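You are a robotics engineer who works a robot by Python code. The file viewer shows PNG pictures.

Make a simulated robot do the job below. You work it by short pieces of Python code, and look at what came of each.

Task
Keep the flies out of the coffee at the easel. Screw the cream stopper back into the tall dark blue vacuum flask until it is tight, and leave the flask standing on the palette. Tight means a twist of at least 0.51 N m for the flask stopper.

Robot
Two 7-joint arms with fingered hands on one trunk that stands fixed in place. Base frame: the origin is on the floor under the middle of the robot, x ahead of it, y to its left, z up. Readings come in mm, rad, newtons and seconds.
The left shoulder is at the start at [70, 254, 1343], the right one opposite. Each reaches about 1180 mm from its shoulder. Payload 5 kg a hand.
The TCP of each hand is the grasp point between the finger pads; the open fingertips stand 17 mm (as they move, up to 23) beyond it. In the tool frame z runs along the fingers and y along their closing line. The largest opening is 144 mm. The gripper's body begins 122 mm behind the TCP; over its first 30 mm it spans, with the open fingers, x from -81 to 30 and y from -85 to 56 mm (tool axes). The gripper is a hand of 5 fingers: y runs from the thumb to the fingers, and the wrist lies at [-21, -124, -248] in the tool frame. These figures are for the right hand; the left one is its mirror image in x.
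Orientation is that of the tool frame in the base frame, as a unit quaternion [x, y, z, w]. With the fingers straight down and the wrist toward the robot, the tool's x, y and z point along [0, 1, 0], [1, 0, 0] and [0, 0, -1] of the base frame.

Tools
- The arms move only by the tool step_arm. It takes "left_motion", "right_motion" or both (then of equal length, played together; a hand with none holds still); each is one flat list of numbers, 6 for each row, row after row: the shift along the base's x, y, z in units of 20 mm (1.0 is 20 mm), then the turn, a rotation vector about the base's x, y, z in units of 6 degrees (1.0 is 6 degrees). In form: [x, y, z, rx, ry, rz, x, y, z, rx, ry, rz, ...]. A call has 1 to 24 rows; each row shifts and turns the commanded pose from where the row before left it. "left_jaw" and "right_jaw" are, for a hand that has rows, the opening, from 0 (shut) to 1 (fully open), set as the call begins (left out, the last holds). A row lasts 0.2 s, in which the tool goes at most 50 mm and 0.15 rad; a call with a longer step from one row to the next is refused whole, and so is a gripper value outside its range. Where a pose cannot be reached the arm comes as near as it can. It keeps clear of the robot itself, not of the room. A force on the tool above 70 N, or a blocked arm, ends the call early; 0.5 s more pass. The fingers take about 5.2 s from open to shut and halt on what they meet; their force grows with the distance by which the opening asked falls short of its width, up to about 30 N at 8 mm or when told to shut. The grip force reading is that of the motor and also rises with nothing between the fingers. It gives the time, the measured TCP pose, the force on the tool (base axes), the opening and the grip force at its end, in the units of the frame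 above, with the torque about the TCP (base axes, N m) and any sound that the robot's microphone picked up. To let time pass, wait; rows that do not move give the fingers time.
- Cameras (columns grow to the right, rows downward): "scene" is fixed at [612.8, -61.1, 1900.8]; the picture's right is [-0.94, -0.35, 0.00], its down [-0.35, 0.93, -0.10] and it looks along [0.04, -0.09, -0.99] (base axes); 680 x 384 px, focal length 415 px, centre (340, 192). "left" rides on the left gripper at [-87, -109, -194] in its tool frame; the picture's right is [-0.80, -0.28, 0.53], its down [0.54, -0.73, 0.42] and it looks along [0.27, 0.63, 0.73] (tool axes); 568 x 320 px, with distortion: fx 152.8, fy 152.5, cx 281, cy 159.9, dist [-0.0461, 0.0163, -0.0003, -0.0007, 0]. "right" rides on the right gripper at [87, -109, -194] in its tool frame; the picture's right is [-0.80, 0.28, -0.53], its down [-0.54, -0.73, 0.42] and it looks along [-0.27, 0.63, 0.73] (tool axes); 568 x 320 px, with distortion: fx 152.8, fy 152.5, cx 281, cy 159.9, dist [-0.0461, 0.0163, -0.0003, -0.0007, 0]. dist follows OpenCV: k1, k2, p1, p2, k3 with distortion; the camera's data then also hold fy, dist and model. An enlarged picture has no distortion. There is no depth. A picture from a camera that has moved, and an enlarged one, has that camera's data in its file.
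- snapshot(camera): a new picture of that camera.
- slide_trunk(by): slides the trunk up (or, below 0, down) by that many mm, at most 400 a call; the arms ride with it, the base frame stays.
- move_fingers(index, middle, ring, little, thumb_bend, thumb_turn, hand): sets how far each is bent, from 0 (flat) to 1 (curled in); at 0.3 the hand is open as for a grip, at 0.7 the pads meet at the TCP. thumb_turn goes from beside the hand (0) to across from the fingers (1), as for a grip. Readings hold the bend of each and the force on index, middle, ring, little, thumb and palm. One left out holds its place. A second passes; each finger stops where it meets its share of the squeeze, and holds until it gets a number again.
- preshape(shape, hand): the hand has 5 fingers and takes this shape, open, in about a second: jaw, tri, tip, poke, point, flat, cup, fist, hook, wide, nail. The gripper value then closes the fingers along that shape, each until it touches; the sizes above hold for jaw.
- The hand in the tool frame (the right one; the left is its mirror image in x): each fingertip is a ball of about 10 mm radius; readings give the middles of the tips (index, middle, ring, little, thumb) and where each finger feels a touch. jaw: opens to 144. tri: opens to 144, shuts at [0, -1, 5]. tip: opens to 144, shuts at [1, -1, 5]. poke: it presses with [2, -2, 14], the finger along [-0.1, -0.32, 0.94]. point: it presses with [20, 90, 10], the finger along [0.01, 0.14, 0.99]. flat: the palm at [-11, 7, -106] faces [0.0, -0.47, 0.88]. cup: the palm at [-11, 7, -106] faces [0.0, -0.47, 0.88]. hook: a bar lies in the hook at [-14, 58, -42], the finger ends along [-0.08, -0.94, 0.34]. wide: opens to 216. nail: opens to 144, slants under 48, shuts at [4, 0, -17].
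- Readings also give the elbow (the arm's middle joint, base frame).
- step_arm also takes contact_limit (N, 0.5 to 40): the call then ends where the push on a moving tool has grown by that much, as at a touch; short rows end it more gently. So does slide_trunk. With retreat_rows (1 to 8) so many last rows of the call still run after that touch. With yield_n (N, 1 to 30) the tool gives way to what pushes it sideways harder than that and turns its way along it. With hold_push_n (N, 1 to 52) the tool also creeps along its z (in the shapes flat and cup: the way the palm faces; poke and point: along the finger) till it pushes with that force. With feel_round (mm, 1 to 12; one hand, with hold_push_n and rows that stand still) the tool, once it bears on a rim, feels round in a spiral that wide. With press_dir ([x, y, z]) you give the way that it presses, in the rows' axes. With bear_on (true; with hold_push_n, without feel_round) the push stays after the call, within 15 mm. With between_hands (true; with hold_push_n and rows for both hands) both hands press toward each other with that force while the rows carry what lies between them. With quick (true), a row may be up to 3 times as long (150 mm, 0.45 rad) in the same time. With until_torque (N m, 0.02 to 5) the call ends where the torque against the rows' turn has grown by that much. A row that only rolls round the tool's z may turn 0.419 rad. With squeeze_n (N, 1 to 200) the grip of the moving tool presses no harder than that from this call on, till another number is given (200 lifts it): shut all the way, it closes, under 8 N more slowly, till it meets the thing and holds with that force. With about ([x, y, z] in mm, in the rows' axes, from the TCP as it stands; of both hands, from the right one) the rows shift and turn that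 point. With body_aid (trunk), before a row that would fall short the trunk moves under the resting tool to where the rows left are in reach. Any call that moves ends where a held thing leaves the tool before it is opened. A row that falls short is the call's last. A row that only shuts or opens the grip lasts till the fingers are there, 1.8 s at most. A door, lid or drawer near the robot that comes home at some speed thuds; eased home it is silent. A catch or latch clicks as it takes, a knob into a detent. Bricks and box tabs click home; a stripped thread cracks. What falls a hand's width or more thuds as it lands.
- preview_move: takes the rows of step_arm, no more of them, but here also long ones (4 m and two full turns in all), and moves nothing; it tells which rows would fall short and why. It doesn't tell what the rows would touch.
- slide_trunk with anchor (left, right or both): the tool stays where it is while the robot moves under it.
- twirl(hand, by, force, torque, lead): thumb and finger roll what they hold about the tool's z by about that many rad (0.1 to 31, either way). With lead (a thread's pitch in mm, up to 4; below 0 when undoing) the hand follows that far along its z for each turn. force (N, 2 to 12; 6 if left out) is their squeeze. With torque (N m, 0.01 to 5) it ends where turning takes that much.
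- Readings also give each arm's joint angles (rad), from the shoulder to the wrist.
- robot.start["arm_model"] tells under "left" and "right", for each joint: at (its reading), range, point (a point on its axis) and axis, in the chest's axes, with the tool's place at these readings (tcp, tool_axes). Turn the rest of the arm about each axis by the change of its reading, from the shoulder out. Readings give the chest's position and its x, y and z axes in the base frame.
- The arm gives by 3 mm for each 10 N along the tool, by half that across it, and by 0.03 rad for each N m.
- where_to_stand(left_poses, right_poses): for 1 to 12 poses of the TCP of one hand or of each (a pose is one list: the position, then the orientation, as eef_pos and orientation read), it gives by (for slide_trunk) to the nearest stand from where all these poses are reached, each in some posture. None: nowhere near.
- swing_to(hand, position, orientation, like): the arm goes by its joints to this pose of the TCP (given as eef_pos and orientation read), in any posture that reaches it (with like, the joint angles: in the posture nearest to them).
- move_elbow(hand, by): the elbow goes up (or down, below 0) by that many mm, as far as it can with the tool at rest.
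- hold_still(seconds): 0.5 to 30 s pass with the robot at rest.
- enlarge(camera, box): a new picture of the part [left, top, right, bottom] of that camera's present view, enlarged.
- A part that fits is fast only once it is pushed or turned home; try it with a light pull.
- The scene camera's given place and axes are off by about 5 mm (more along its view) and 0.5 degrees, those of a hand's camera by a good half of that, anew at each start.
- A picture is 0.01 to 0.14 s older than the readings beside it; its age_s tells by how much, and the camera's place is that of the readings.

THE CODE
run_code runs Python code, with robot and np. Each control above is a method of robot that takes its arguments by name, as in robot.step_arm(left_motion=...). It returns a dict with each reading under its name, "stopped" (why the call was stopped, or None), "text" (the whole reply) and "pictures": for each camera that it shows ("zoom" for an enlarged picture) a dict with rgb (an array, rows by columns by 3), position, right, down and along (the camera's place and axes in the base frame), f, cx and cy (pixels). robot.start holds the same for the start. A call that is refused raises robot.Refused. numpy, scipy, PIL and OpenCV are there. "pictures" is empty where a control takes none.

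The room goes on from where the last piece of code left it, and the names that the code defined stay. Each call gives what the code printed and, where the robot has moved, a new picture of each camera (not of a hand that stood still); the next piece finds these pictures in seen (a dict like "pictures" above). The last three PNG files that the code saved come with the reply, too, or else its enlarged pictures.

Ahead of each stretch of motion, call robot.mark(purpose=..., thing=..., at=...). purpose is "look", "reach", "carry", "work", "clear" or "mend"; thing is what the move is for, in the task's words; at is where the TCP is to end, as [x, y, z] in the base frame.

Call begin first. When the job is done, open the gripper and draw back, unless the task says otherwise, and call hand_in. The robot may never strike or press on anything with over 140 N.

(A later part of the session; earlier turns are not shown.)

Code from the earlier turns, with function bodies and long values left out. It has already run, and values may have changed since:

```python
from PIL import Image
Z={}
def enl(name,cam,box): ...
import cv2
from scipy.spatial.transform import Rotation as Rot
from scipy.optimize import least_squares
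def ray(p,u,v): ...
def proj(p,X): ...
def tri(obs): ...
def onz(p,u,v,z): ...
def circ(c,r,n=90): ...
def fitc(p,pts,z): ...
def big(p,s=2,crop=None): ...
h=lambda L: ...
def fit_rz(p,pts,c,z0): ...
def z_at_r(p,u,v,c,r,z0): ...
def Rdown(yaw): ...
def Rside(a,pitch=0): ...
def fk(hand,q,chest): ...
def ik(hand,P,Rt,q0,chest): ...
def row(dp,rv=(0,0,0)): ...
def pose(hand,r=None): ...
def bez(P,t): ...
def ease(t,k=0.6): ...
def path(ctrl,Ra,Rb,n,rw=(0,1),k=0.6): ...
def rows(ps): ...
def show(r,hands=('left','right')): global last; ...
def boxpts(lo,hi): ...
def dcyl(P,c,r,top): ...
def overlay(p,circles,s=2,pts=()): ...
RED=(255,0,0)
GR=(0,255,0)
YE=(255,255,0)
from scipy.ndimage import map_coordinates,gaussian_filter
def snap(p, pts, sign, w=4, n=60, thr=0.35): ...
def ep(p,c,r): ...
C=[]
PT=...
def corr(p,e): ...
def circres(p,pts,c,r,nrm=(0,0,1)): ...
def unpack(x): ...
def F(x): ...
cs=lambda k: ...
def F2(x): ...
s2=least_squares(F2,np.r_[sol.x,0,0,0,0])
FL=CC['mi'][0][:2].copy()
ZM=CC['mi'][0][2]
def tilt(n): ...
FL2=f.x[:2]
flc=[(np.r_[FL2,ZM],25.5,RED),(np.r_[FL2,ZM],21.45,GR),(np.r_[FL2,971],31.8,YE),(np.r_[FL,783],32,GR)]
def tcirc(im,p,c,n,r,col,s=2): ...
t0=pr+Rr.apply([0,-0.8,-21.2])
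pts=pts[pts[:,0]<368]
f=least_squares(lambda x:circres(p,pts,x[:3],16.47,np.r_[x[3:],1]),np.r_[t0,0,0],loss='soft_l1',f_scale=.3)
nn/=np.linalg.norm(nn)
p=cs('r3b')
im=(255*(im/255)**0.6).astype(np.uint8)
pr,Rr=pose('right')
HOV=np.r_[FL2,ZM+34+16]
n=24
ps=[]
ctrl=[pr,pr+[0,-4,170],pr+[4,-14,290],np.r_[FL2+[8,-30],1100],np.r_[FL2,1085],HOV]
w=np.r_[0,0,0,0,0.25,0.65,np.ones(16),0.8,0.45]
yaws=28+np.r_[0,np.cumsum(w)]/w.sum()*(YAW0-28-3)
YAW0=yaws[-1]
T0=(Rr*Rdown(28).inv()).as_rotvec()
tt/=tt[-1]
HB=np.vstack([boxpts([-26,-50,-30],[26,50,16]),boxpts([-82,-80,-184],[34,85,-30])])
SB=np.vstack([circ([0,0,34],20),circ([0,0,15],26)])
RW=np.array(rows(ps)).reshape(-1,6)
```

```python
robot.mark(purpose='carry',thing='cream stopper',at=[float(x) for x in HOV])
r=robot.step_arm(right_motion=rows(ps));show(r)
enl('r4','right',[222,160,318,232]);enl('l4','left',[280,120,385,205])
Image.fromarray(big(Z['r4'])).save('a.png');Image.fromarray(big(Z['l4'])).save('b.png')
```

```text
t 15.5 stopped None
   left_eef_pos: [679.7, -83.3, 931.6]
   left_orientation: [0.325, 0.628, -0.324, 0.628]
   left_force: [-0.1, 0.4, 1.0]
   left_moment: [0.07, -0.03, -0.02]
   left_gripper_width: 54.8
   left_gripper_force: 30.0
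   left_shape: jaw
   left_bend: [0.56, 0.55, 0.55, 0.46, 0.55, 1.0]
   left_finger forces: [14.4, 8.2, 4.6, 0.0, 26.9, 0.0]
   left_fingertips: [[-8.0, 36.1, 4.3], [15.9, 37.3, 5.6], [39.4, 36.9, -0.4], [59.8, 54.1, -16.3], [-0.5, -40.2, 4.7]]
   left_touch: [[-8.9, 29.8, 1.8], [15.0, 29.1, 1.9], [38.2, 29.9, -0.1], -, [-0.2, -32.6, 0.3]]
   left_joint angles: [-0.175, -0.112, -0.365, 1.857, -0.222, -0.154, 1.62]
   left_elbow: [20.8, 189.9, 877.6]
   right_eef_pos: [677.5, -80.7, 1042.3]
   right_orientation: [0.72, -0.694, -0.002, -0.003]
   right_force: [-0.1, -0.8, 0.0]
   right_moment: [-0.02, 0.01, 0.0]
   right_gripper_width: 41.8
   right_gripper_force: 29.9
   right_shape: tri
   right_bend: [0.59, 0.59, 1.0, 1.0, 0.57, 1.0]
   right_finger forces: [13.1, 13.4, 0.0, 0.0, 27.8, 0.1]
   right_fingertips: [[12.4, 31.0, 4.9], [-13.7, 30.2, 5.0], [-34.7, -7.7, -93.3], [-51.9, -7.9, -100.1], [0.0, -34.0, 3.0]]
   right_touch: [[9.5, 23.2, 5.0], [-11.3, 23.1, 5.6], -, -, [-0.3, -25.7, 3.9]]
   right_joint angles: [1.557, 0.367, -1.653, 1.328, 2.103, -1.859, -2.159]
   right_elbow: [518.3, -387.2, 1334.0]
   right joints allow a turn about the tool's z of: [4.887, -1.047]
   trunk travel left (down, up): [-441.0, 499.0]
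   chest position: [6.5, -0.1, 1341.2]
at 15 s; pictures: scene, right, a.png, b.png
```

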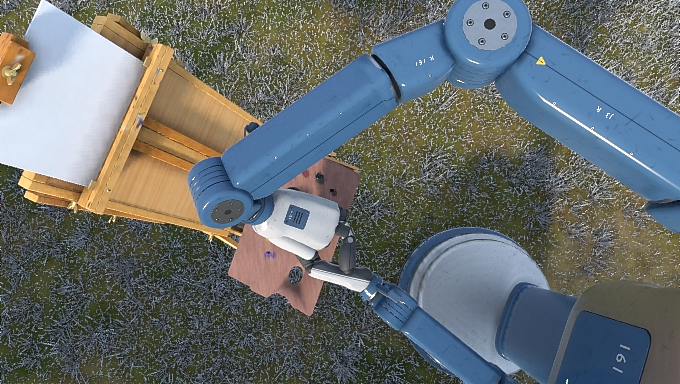

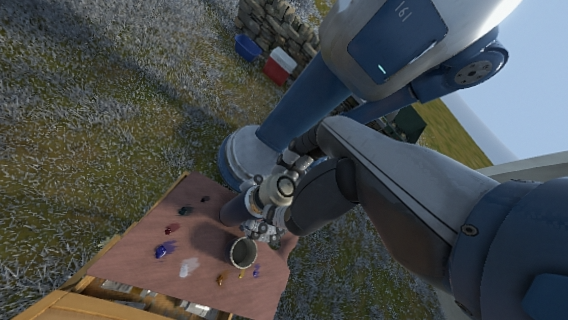

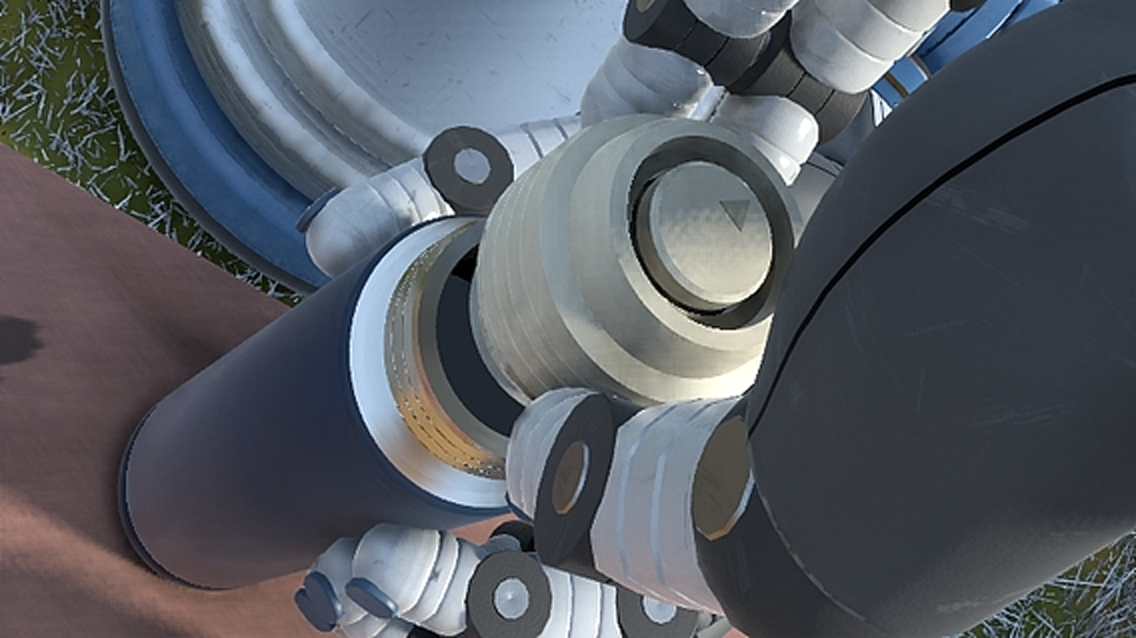

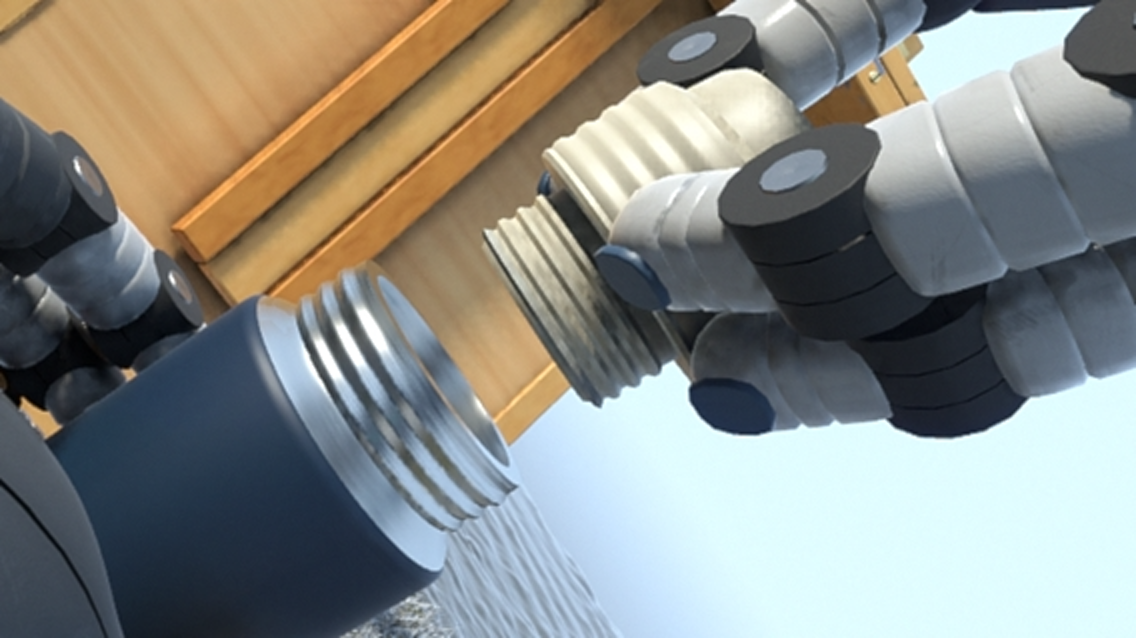

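```python
enl('r4s','right',[244,168,304,222]);enl('l4s','left',[300,132,358,194])
pr,Rr=pose('right')
n=-Rr.apply([0,0,1]);t0=pr+Rr.apply([0,-0.8,-21.2])
def draw(p,t,n,m,nm,prof,s=2):
    im=big(p,s)
    for d,r_,col in prof: tcirc(im,p,t-n*d,n,r_,col,s)
    for d,r_,col in ((0,21.45,GR),(0,25.5,RED),(20,31.6,YE)): tcirc(im,p,m-nm*d,nm,r_,col,s)
    return im
prof=((0,16.45,RED),(11.5,25.4,GR),(36,25.6,YE),(53,20.3,RED))
up=np.array([0,0,1.])
Image.fromarray(draw(cs('r4s'),t0,n,np.r_[FL2,ZM],up,prof,3)[:,250:1500]).save('a.png')
Image.fromarray(draw(cs('l4s'),t0,n,np.r_[FL2,ZM],up,prof,3)[:,250:1500]).save('b.png')
```

```text
at 15 s; pictures: a.png, b.png
```

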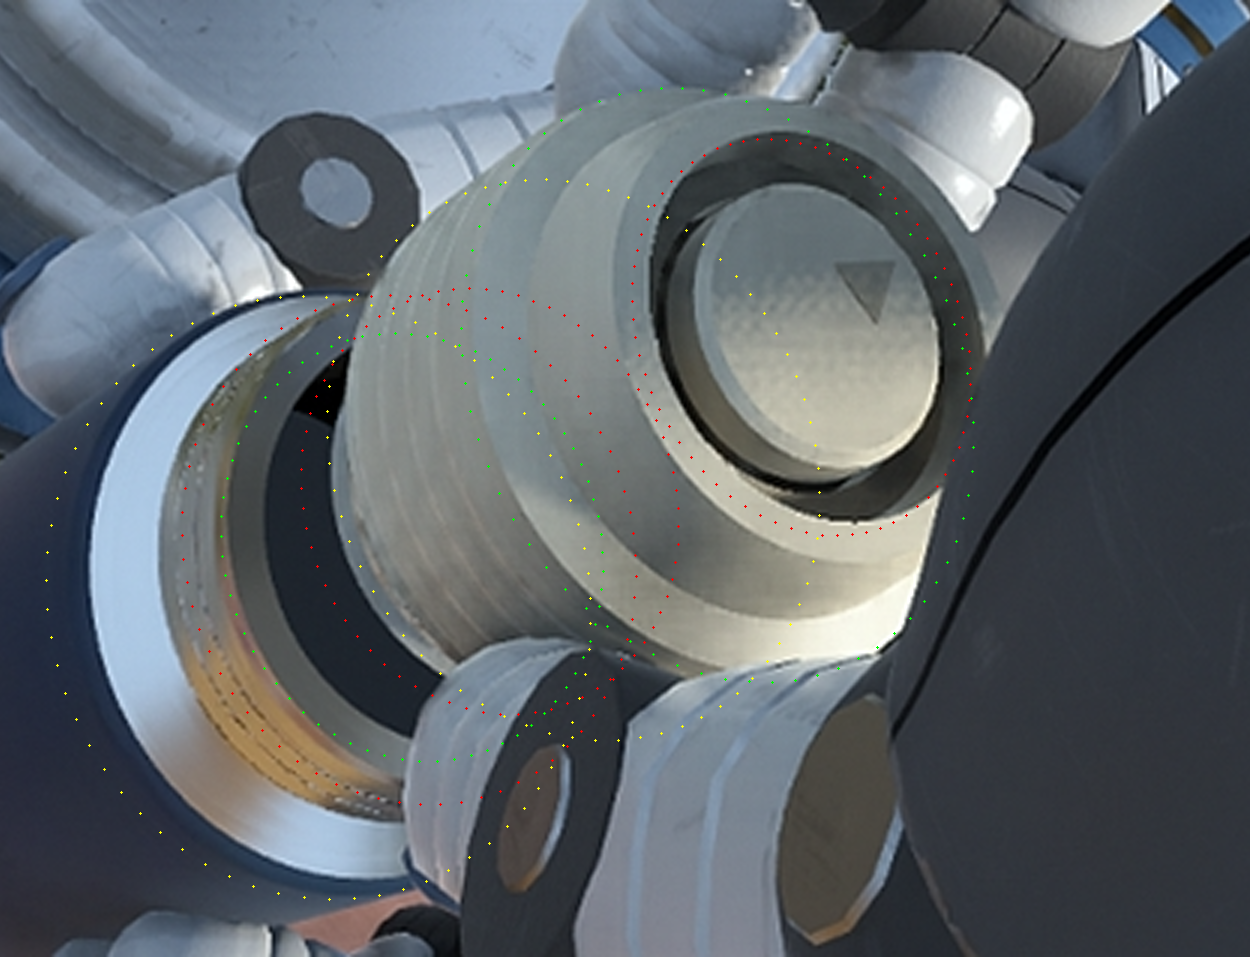

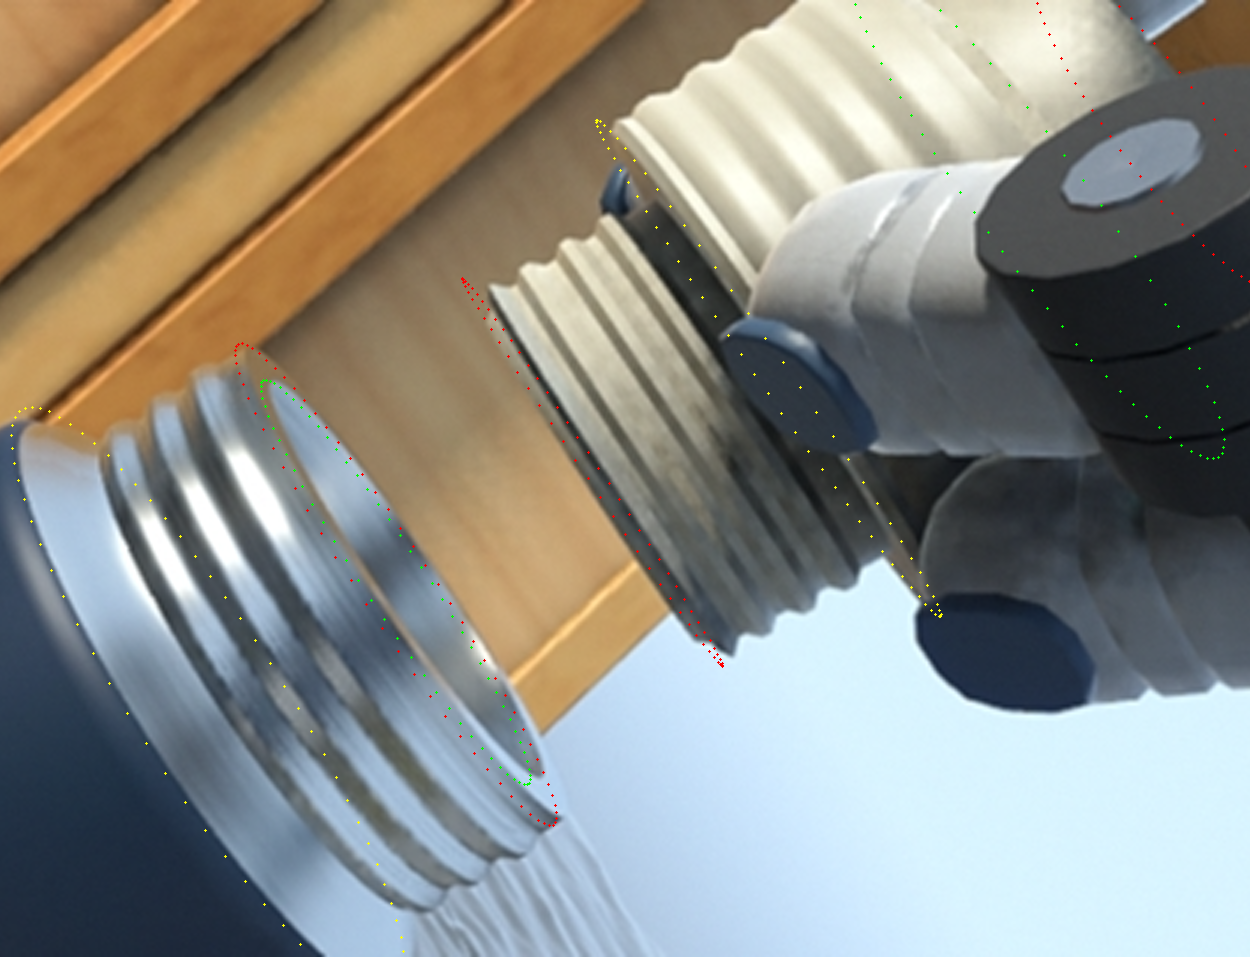

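```python
h3=lambda L:np.array([((u+250-1)/3,(v-1)/3) for u,v in L])
def snapn(p,pts,cen,sign,w=2):
    g=gaussian_filter(p['rgb'].astype(float).mean(2),0.7);out=[];s=np.arange(-w,w+.01,.1)
    for e in pts:
        nn=e-cen;nn=nn/np.linalg.norm(nn);L=e+s[:,None]*nn
        out.append(L[(np.gradient(map_coordinates(g,[L[:,1],L[:,0]],order=3))*sign).argmax()])
    return np.array(out)
p=Z['r4s']
si4=snap(p,h3([(651,280),(690,170),(780,131),(900,180),(980,340),(850,521),(720,450)]),1,w=2);si4=si4[si4[:,0]<h3([(945,0)])[0,0]]
mi4=snapn(p,h3([(335,362),(298,405),(275,460),(264,530),(275,600),(305,660),(350,708),(395,733)]),h3([(450,540)])[0],1)
sh4=snapn(p,h3([(260,305),(170,370),(110,470),(90,580),(108,690),(170,795),(260,860),(350,877)]),h3([(340,590)])[0],-1)
pb4=snapn(p,h3([(334,440),(332,490),(342,550),(366,605),(400,648),(430,672)]),h3([(500,490)])[0],-1)
mi3=snap(Z['s3'],ep(cs('s3'),np.r_[FL2,ZM],21.45),1)
mil=h3([(272,385),(541,776),(345,545),(405,520),(440,680)])
pbl=h3([(488,286),(734,655)]);hbl=h3([(613,123),(935,597)])
views={}
def vk(p):
    k=tuple(np.round(p['position'],1));return views.setdefault(k,len(views))
for q in [c[1] for c in C]+[Z['r4s'],Z['l4s'],Z['r3']]: vk(q)
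NV=len(views);print(NV)
def unit(a): a=np.r_[a,1.];return a/np.linalg.norm(a)
def corners(p,c,n,r):
    v=c-p['position'];s=np.cross(v,n);s/=np.linalg.norm(s);f=np.cross(n,s);k=r/np.linalg.norm(v)
    return proj(p,np.array([c-s*r*np.sqrt(1-k*k)-f*r*k,c+s*r*np.sqrt(1-k*k)-f*r*k]))
def F3(x,verbose=False):
    E_,CC_,PP_=unpack(x);R=[E_['s']/[5,5,8,.5,.5,.5],E_['r']/[3,3,3,.3,.3,.3],E_['l']/[3,3,3,.3,.3,.3]]
    m,nm,t,nt,L,rp,rs,ds,Lh,rh=x[33:36],unit(x[36:38]),x[38:41],unit(x[41:43]),*x[43:49]
    VE=x[49:].reshape(-1,6);R.append((VE/[.3,.3,.3,.12,.12,.12]).ravel())
    cc=lambda p,cam:corr(p,E_[cam]+VE[vk(p)])
    def add(p,cam,pts,c,r,n,w=1): R.append(circres(cc(p,cam),pts,c,r,n)/p['f']/0.0006/np.sqrt(max(len(pts)/5,1))*w)
    for cam,p,k,pts in C: add(p,cam,pts,*CC_[k],unit(x[29:31]) if k[0]=='m' else unit(x[31:33]),0.3 if k=='mo' else 1)
    for cam,p,k,uv in PT: R.append((proj(cc(p,cam),PP_[k])[0]-uv)/p['f']/0.001)
    k0=len(R)
    add(Z['s3'],'s',mi3,m,x[21],nm);add(Z['r4s'],'r',mi4,m,x[21],nm);add(Z['l4s'],'l',mil,m,x[21],nm,.6);add(Z['r4s'],'r',sh4,m-nm*ds,rs,nm)
    add(Z['r4s'],'r',si4,t,x[25],nt);add(Z['r4s'],'r',pb4,t-nt*L,rp,nt)
    R.append((corners(cc(Z['l4s'],'l'),t-nt*L,nt,rp)-pbl).ravel()/0.8)
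    R.append((corners(cc(Z['l4s'],'l'),t-nt*Lh,nt,rh)-hbl).ravel()/[.8,.8,4,4])
    R.append((corners(cc(Z['l4s'],'l'),m,nm,x[21])-mil[:2]).ravel()/1.2)
    R.append([(m[2]-x[20]-.3)/.4,(rs-31)/1,(ds-20)/2,(rh-25.4)/.4])
    R.append(((m-nm*208)[:2]-x[18:20])/2.0)
    g=Rr.inv().apply(t-nt*26-pr);R.append((g[:2]-[-.4,-.7])/.6)
    if verbose:
        for q in R[k0:]: print(np.round(np.sum(np.square(q)),1),end=' ')
    return np.concatenate(R)
s3=least_squares(F3,np.r_[s2.x,FL2,ZM,0,0,t0,0,0,52,19.7,31,20,35,25.4,np.zeros(6*NV)]);x=s3.x
F3(x,True);print(s3.cost)
E,CC,PP=unpack(x);print({k:v.round(2) for k,v in E.items()},CC['mi'])
m,nm,t,nt,L,rp=x[33:36],unit(x[36:38]),x[38:41],unit(x[41:43]),x[43],x[44]
print('mouth',m.round(2),nm.round(3),'top',t.round(2),nt.round(3),x[43:49].round(2),'plug bottom',(t-nt*L).round(2))
print('tool',Rr.inv().apply(t-pr).round(2),Rr.inv().apply(nt).round(3))
print(np.sqrt(np.diag(np.linalg.inv(s3.jac.T@s3.jac)))[33:49].round(3))
prof=((0,x[25],RED),(11.5,25.4,GR),(x[47],x[48],YE),(L,rp,RED))
Image.fromarray(draw(corr(Z['r4s'],E['r']+x[49:].reshape(-1,6)[vk(Z['r4s'])]),t,nt,m,nm,prof,3)[:,250:1500]).save('a.png')
Image.fromarray(draw(corr(Z['l4s'],E['l']+x[49:].reshape(-1,6)[vk(Z['l4s'])]),t,nt,m,nm,prof,3)[:,250:1500]).save('b.png')
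```

```text
8
0.2 0.6 2.0 0.6 1.8 0.1 0.5 4.7 0.9 0.5 0.6 1.6 18.670269702860182
{'s': array([ 0.83, -1.56,  3.02, -0.01, -0.16, -0.13]), 'r': array([-0.77,  0.36, -1.84, -0.14,  0.01, -0.05]), 'l': array([-0.01,  0.34, -1.84,  0.21, -0.48,  0.47])} (array([676.39033782, -80.07609341, 992.6973135 ]), np.float64(21.39353140519599))
mouth [675.87 -77.86 993.05] [-0.008  0.016  1.   ] top [ 677.51  -81.33 1064.58] [-0.022 -0.013  1.   ] [51.53 19.64 30.84 20.76 34.79 25.62] plug bottom [ 678.62  -80.67 1013.07]
tool [  0.47  -0.03 -22.28] [ 0.005  0.02  -1.   ]
[0.439 0.403 1.09  0.005 0.006 0.42  0.391 1.198 0.008 0.006 0.618 0.16
 0.165 0.515 0.701 0.223]
at 15 s; pictures: a.png, b.png
```

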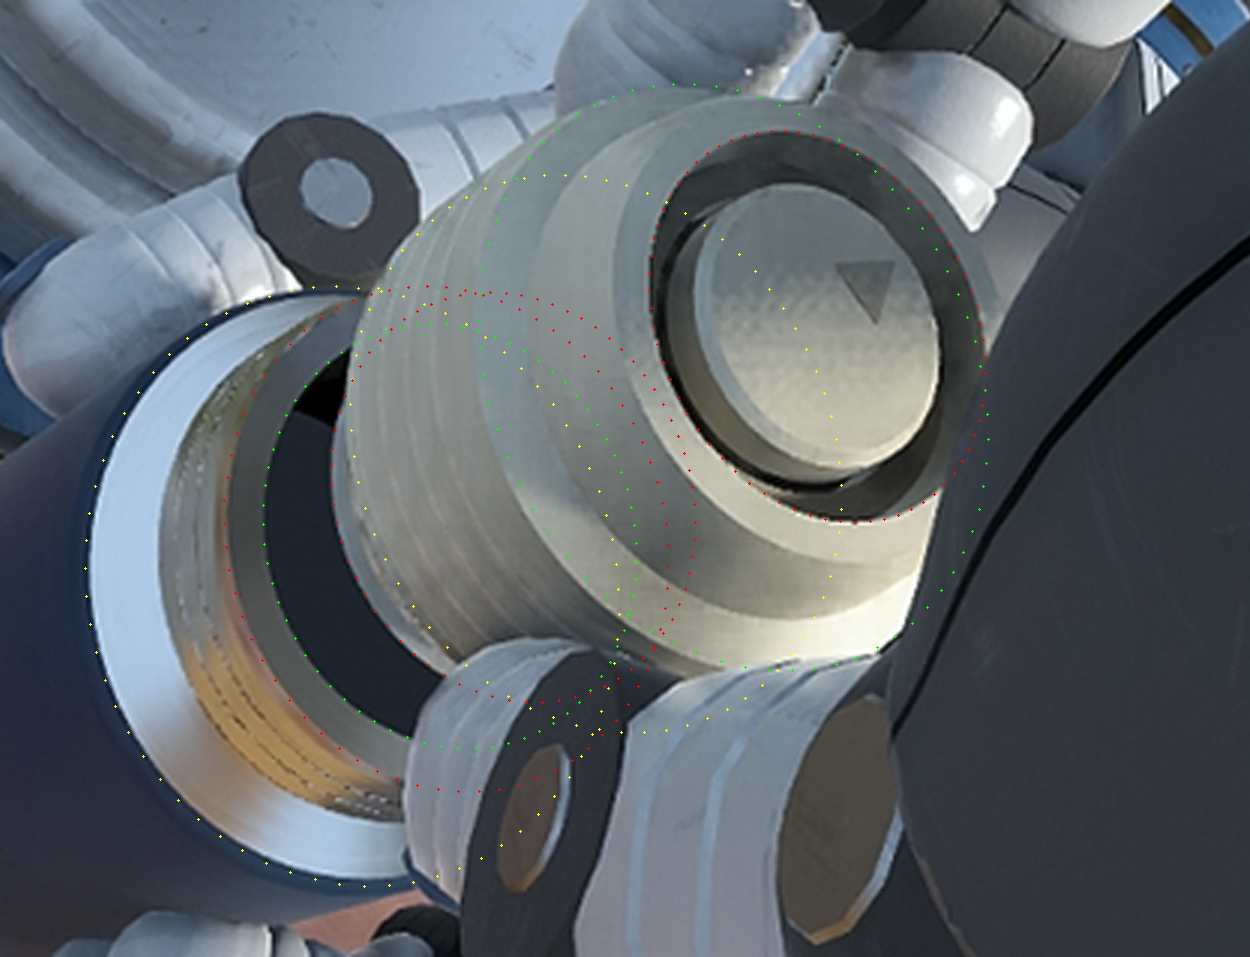

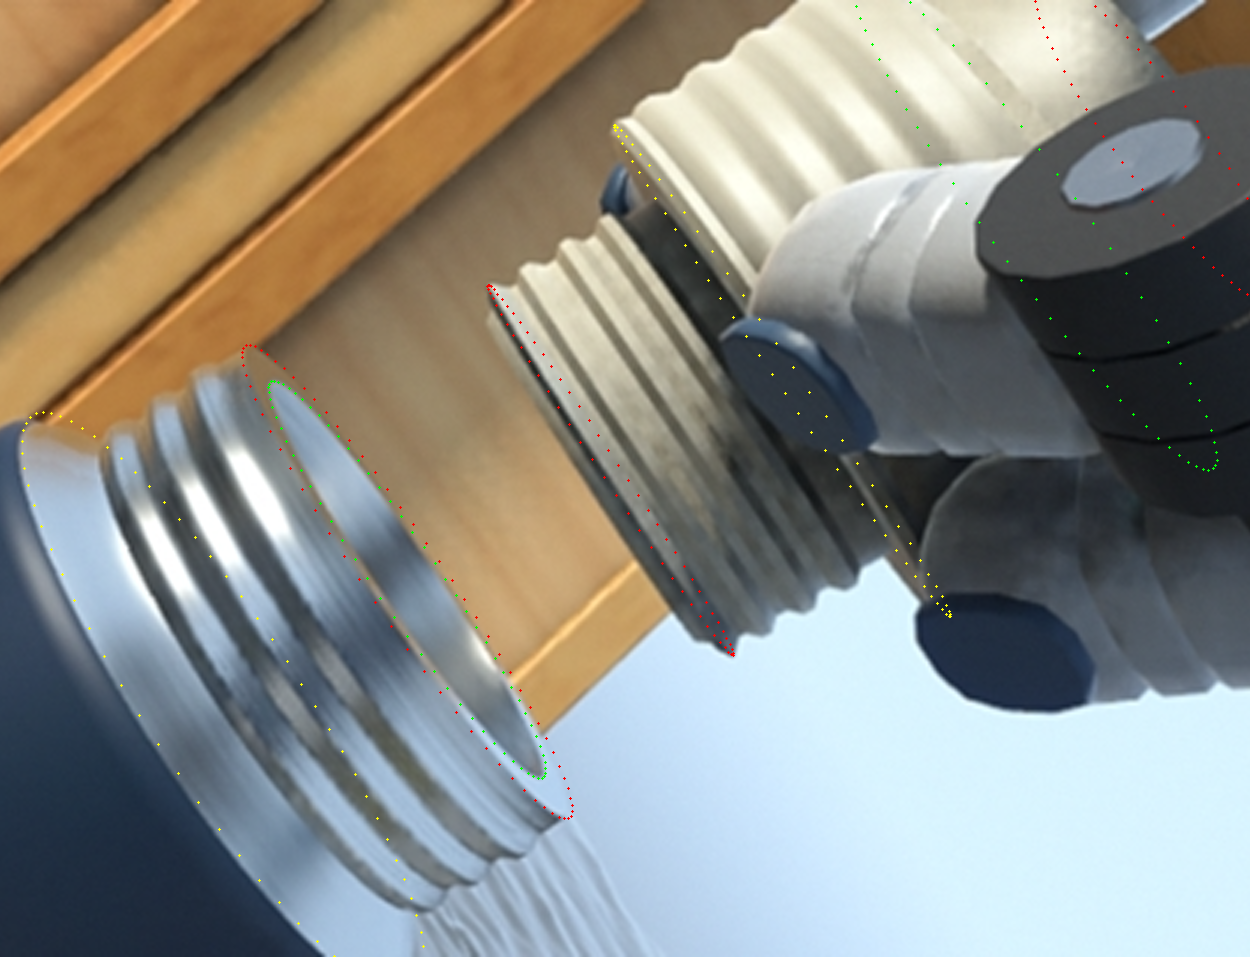

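```python
pr,Rr=pose('right')
t_tool=Rr.inv().apply(t-pr);n_tool=Rr.inv().apply(nt)
Rin=Rot.from_rotvec(np.cross(nt,nm))*Rr
def tcp_for(gap): # gap between head's underside and the rim
    return m+nm*(gap+34.8)-Rin.apply(t_tool)
ps=path([pr,tcp_for(30),tcp_for(24)],Rr,Rin,3,rw=(0,.7),k=0)+path([tcp_for(24),tcp_for(0)],Rin,Rin,12,k=0)[1:]
robot.mark(purpose='carry',thing='cream stopper into the flask mouth',at=[float(v) for v in tcp_for(5)])
r=robot.step_arm(right_motion=rows(ps),contact_limit=4);show(r);print(tcp_for(0))
enl('l5','left',[290,132,358,200]);enl('r5','right',[222,160,318,232])
Image.fromarray(big(Z['l5'])).save('a.png');Image.fromarray(big(Z['r5'])).save('b.png')
```

```text
t 18.9 stopped stopped in row 15 (right hand): the force on the tool changed by as much as was asked; the commanded pose now lies on the row's line, as far along as the tool got
   left_eef_pos: [679.7, -83.2, 931.7]
   left_orientation: [0.326, 0.628, -0.324, 0.628]
   left_force: [0.0, 0.2, 1.2]
   left_moment: [0.06, -0.07, -0.03]
   left_gripper_width: 54.7
   left_gripper_force: 29.6
   left_shape: jaw
   left_bend: [0.56, 0.55, 0.56, 0.46, 0.55, 1.0]
   left_finger forces: [14.2, 7.9, 5.6, 0.0, 27.1, 0.0]
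   left_fingertips: [[-8.0, 36.1, 4.3], [15.9, 37.3, 5.6], [39.4, 36.9, -0.4], [59.8, 54.1, -16.3], [0.0, -40.4, 4.5]]
   left_touch: [[-7.9, 30.3, 1.7], [15.0, 29.4, 1.3], [39.0, 29.3, -0.6], -, [0.1, -33.0, -0.2]]
   left_joint angles: [-0.175, -0.112, -0.363, 1.85, -0.22, -0.145, 1.62]
   left_elbow: [21.6, 187.6, 880.0]
   right_eef_pos: [674.1, -75.7, 1011.7]
   right_orientation: [0.721, -0.693, 0.002, 0.012]
   right_force: [0.5, -0.1, 1.3]
   right_moment: [0.0, -0.05, -0.01]
   right_gripper_width: 41.3
   right_gripper_force: 30.0
   right_shape: tri
   right_bend: [0.58, 0.59, 1.0, 1.0, 0.57, 1.0]
   right_finger forces: [13.7, 14.0, 0.0, 0.0, 28.1, 0.0]
   right_fingertips: [[13.6, 31.0, 5.1], [-11.7, 30.2, 5.2], [-36.2, -6.3, -92.6], [-51.9, -7.9, -100.1], [0.9, -33.9, 3.5]]
   right_touch: [[11.2, 24.2, 4.4], [-9.8, 22.7, 4.7], -, -, [0.8, -26.0, 3.6]]
   right_joint angles: [1.557, 0.335, -1.735, 1.3, 2.117, -1.813, -2.187]
   right_elbow: [523.4, -376.2, 1331.0]
   right joints allow a turn about the tool's z of: [4.887, -1.047]
   trunk travel left (down, up): [-442.0, 498.0]
   chest position: [6.5, -0.6, 1344.6]
   stopped in row 15 (right hand): the force on the tool changed by as much as was asked; the commanded pose now lies on the row's line, as far along as the tool got
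[ 675.27659359  -77.31242132 1005.55787006]
at 19 s; pictures: scene, right, a.png, b.png
```

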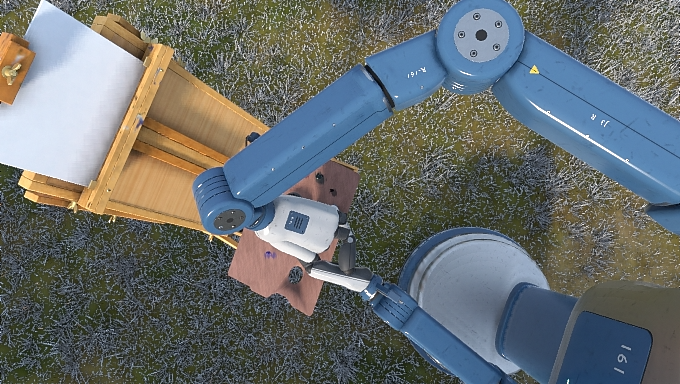

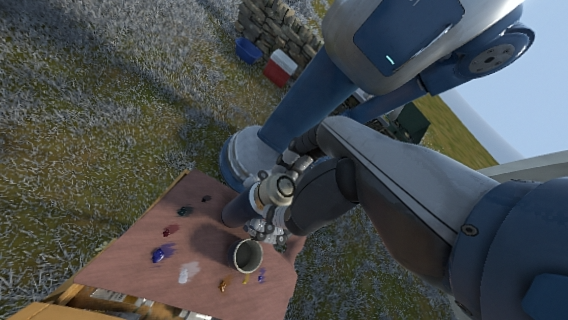

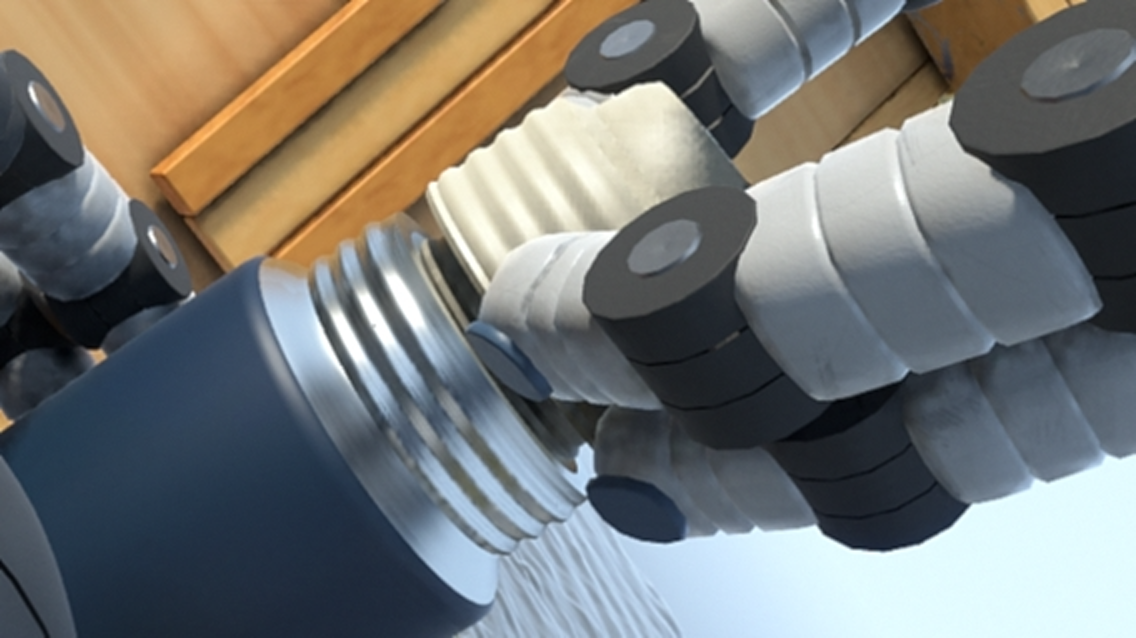

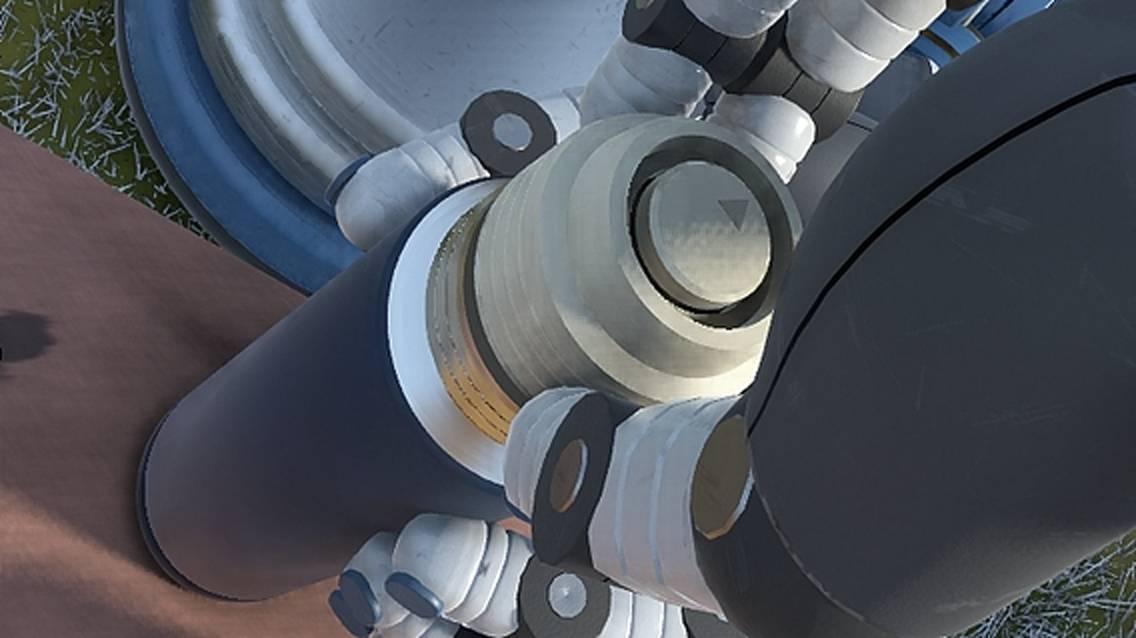

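```python
def yaw_of(R): y=R.apply([0,1,0]);return np.degrees(np.arctan2(y[1],y[0]))
pr,Rr=pose('right')
robot.mark(purpose='work',thing='screw the cream stopper into the flask',at=[float(v) for v in tcp_for(3)])
M=[]
for i,a in enumerate([0.06,0.11]+[0.14]*22):
    M+=row([0.4,-0.65,0] if i<2 else [0,0,0],-nm*a)
r=robot.step_arm(right_motion=[float(v) for v in M],hold_push_n=5,until_torque=0.5);show(r);print(yaw_of(pose('right')[1]))
def look():
    enl('l5','left',[290,132,358,200]);enl('r5','right',[222,160,318,232])
    Image.fromarray(big(Z['l5'])).save('a.png');Image.fromarray(big(Z['r5'])).save('b.png')
look()
```

```text
t 24.1 stopped None
   left_eef_pos: [680.0, -81.0, 932.7]
   left_orientation: [0.326, 0.628, -0.324, 0.628]
   left_force: [1.6, 2.1, 0.2]
   left_moment: [0.06, -0.07, -0.07]
   left_gripper_width: 54.1
   left_gripper_force: 29.9
   left_shape: jaw
   left_bend: [0.56, 0.56, 0.56, 0.46, 0.55, 1.0]
   left_finger forces: [15.0, 8.0, 5.0, 0.1, 24.9, 0.1]
   left_fingertips: [[-8.0, 36.1, 4.3], [14.7, 36.5, 5.5], [39.4, 36.9, -0.4], [59.8, 54.1, -16.3], [0.0, -40.4, 4.5]]
   left_touch: [[-8.4, 29.8, 2.0], [14.8, 30.5, 2.3], [39.3, 30.5, -1.4], -, [-0.1, -33.3, -1.0]]
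   left_joint angles: [-0.173, -0.11, -0.363, 1.848, -0.218, -0.147, 1.621]
   left_elbow: [23.1, 191.8, 880.9]
   right_eef_pos: [675.8, -79.4, 1009.6]
   right_orientation: [0.733, 0.68, 0.009, 0.008]
   right_force: [-2.7, -2.5, 5.1]
   right_moment: [-0.02, 0.19, 0.04]
   right_gripper_width: 41.7
   right_gripper_force: 30.2
   right_shape: tri
   right_bend: [0.59, 0.59, 1.0, 1.0, 0.56, 1.0]
   right_finger forces: [14.0, 15.6, 0.0, 0.0, 31.0, 0.0]
   right_fingertips: [[12.7, 30.9, 5.2], [-12.3, 30.2, 4.9], [-36.2, -6.3, -92.6], [-51.9, -7.9, -100.1], [-0.2, -34.5, 3.3]]
   right_touch: [[9.9, 23.8, 5.2], [-10.3, 23.7, 4.0], -, -, [-0.4, -25.9, 3.7]]
   right_joint angles: [1.478, 0.66, -1.676, 2.115, 0.747, -1.473, 1.611]
   right_elbow: [459.9, -511.9, 1302.9]
   right joints allow a turn about the tool's z of: [1.571, -4.189]
   trunk travel left (down, up): [-442.0, 498.0]
   chest position: [6.5, 0.2, 1343.5]
-4.29777324146103
at 24 s; pictures: scene, right, a.png, b.png
```

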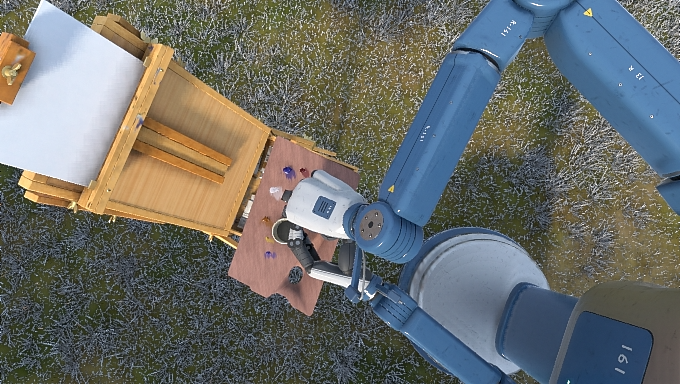

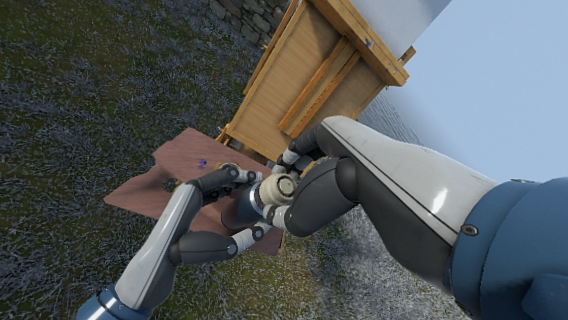

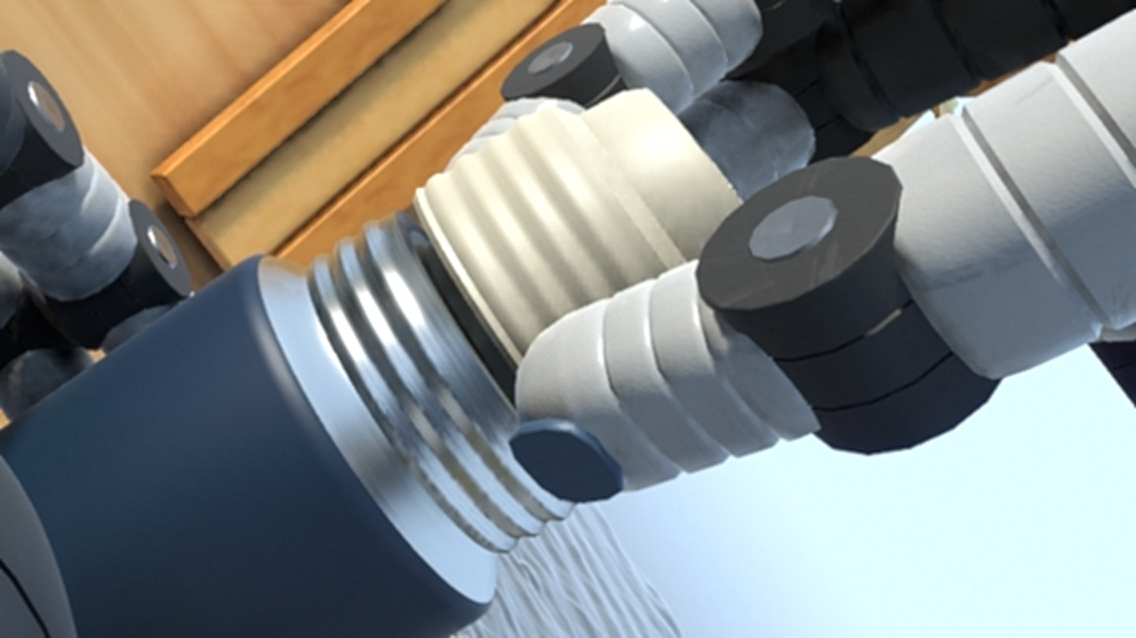

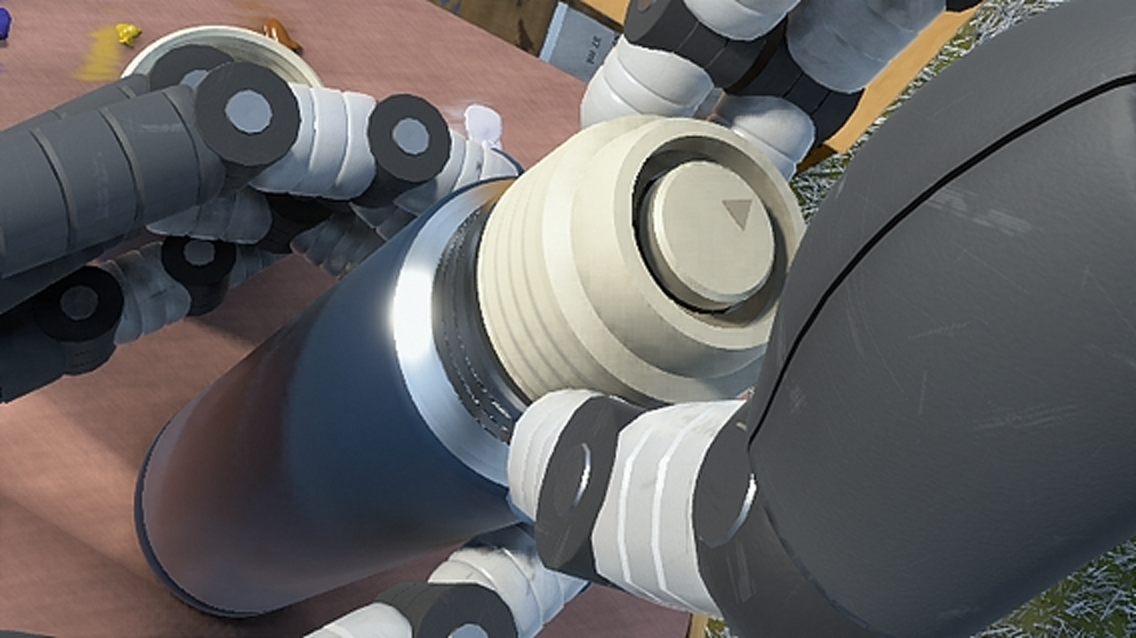

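```python
M=[]
for i,a in enumerate([0.06]+[0.105]*13+[0.06]):
    M+=row([-0.2,-0.25,0] if i<3 else [0,0,0],-nm*a+(np.array([0,0.0025,0]) if i<3 else 0))
print(robot.preview_move(right_motion=[float(v) for v in M])['text'].split('\n')[0])
r=robot.step_arm(right_motion=[float(v) for v in M],hold_push_n=4,until_torque=0.55);show(r);print(yaw_of(pose('right')[1]));look()
```

```text
every row is in reach
t 27.6 stopped None
   left_eef_pos: [680.2, -80.9, 932.7]
   left_orientation: [0.326, 0.628, -0.325, 0.628]
   left_force: [3.7, 2.0, 1.1]
   left_moment: [0.06, -0.04, -0.11]
   left_gripper_width: 54.0
   left_gripper_force: 29.3
   left_shape: jaw
   left_bend: [0.56, 0.56, 0.56, 0.46, 0.55, 1.0]
   left_finger forces: [16.2, 8.5, 5.0, 0.1, 24.8, 0.1]
   left_fingertips: [[-8.0, 36.1, 4.3], [14.7, 36.5, 5.5], [39.4, 36.9, -0.4], [59.8, 54.1, -16.3], [-0.6, -40.1, 3.6]]
   left_touch: [[-8.4, 29.2, 2.2], [14.9, 30.8, 2.9], [38.8, 30.3, -0.6], -, [0.4, -33.5, -1.4]]
   left_joint angles: [-0.173, -0.11, -0.363, 1.848, -0.218, -0.147, 1.62]
   left_elbow: [23.1, 191.8, 880.9]
   right_eef_pos: [673.3, -77.7, 1007.5]
   right_orientation: [1.0, 0.006, 0.008, 0.012]
   right_force: [-3.2, -2.1, 2.2]
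   right_moment: [0.0, 0.06, 0.06]
   right_gripper_width: 41.6
   right_gripper_force: 29.5
   right_shape: tri
   right_bend: [0.59, 0.59, 1.0, 1.0, 0.56, 1.0]
   right_finger forces: [13.5, 15.9, 0.0, 0.1, 29.0, 0.1]
   right_fingertips: [[12.7, 30.9, 5.2], [-13.3, 29.7, 5.2], [-36.2, -6.3, -92.6], [-51.9, -7.9, -100.1], [-0.2, -34.5, 3.3]]
   right_touch: [[9.9, 24.0, 5.2], [-10.9, 24.0, 5.0], -, -, [0.2, -26.1, 3.9]]
   right_joint angles: [1.574, 0.295, -1.765, 1.674, 1.396, -2.033, 2.923]
   right_elbow: [529.1, -358.1, 1341.9]
   right joints allow a turn about the tool's z of: [0.0, -2.443]
   trunk travel left (down, up): [-442.0, 498.0]
   chest position: [4.8, 0.4, 1343.9]
-89.32340439855041
at 28 s; pictures: scene, right, a.png, b.png
```

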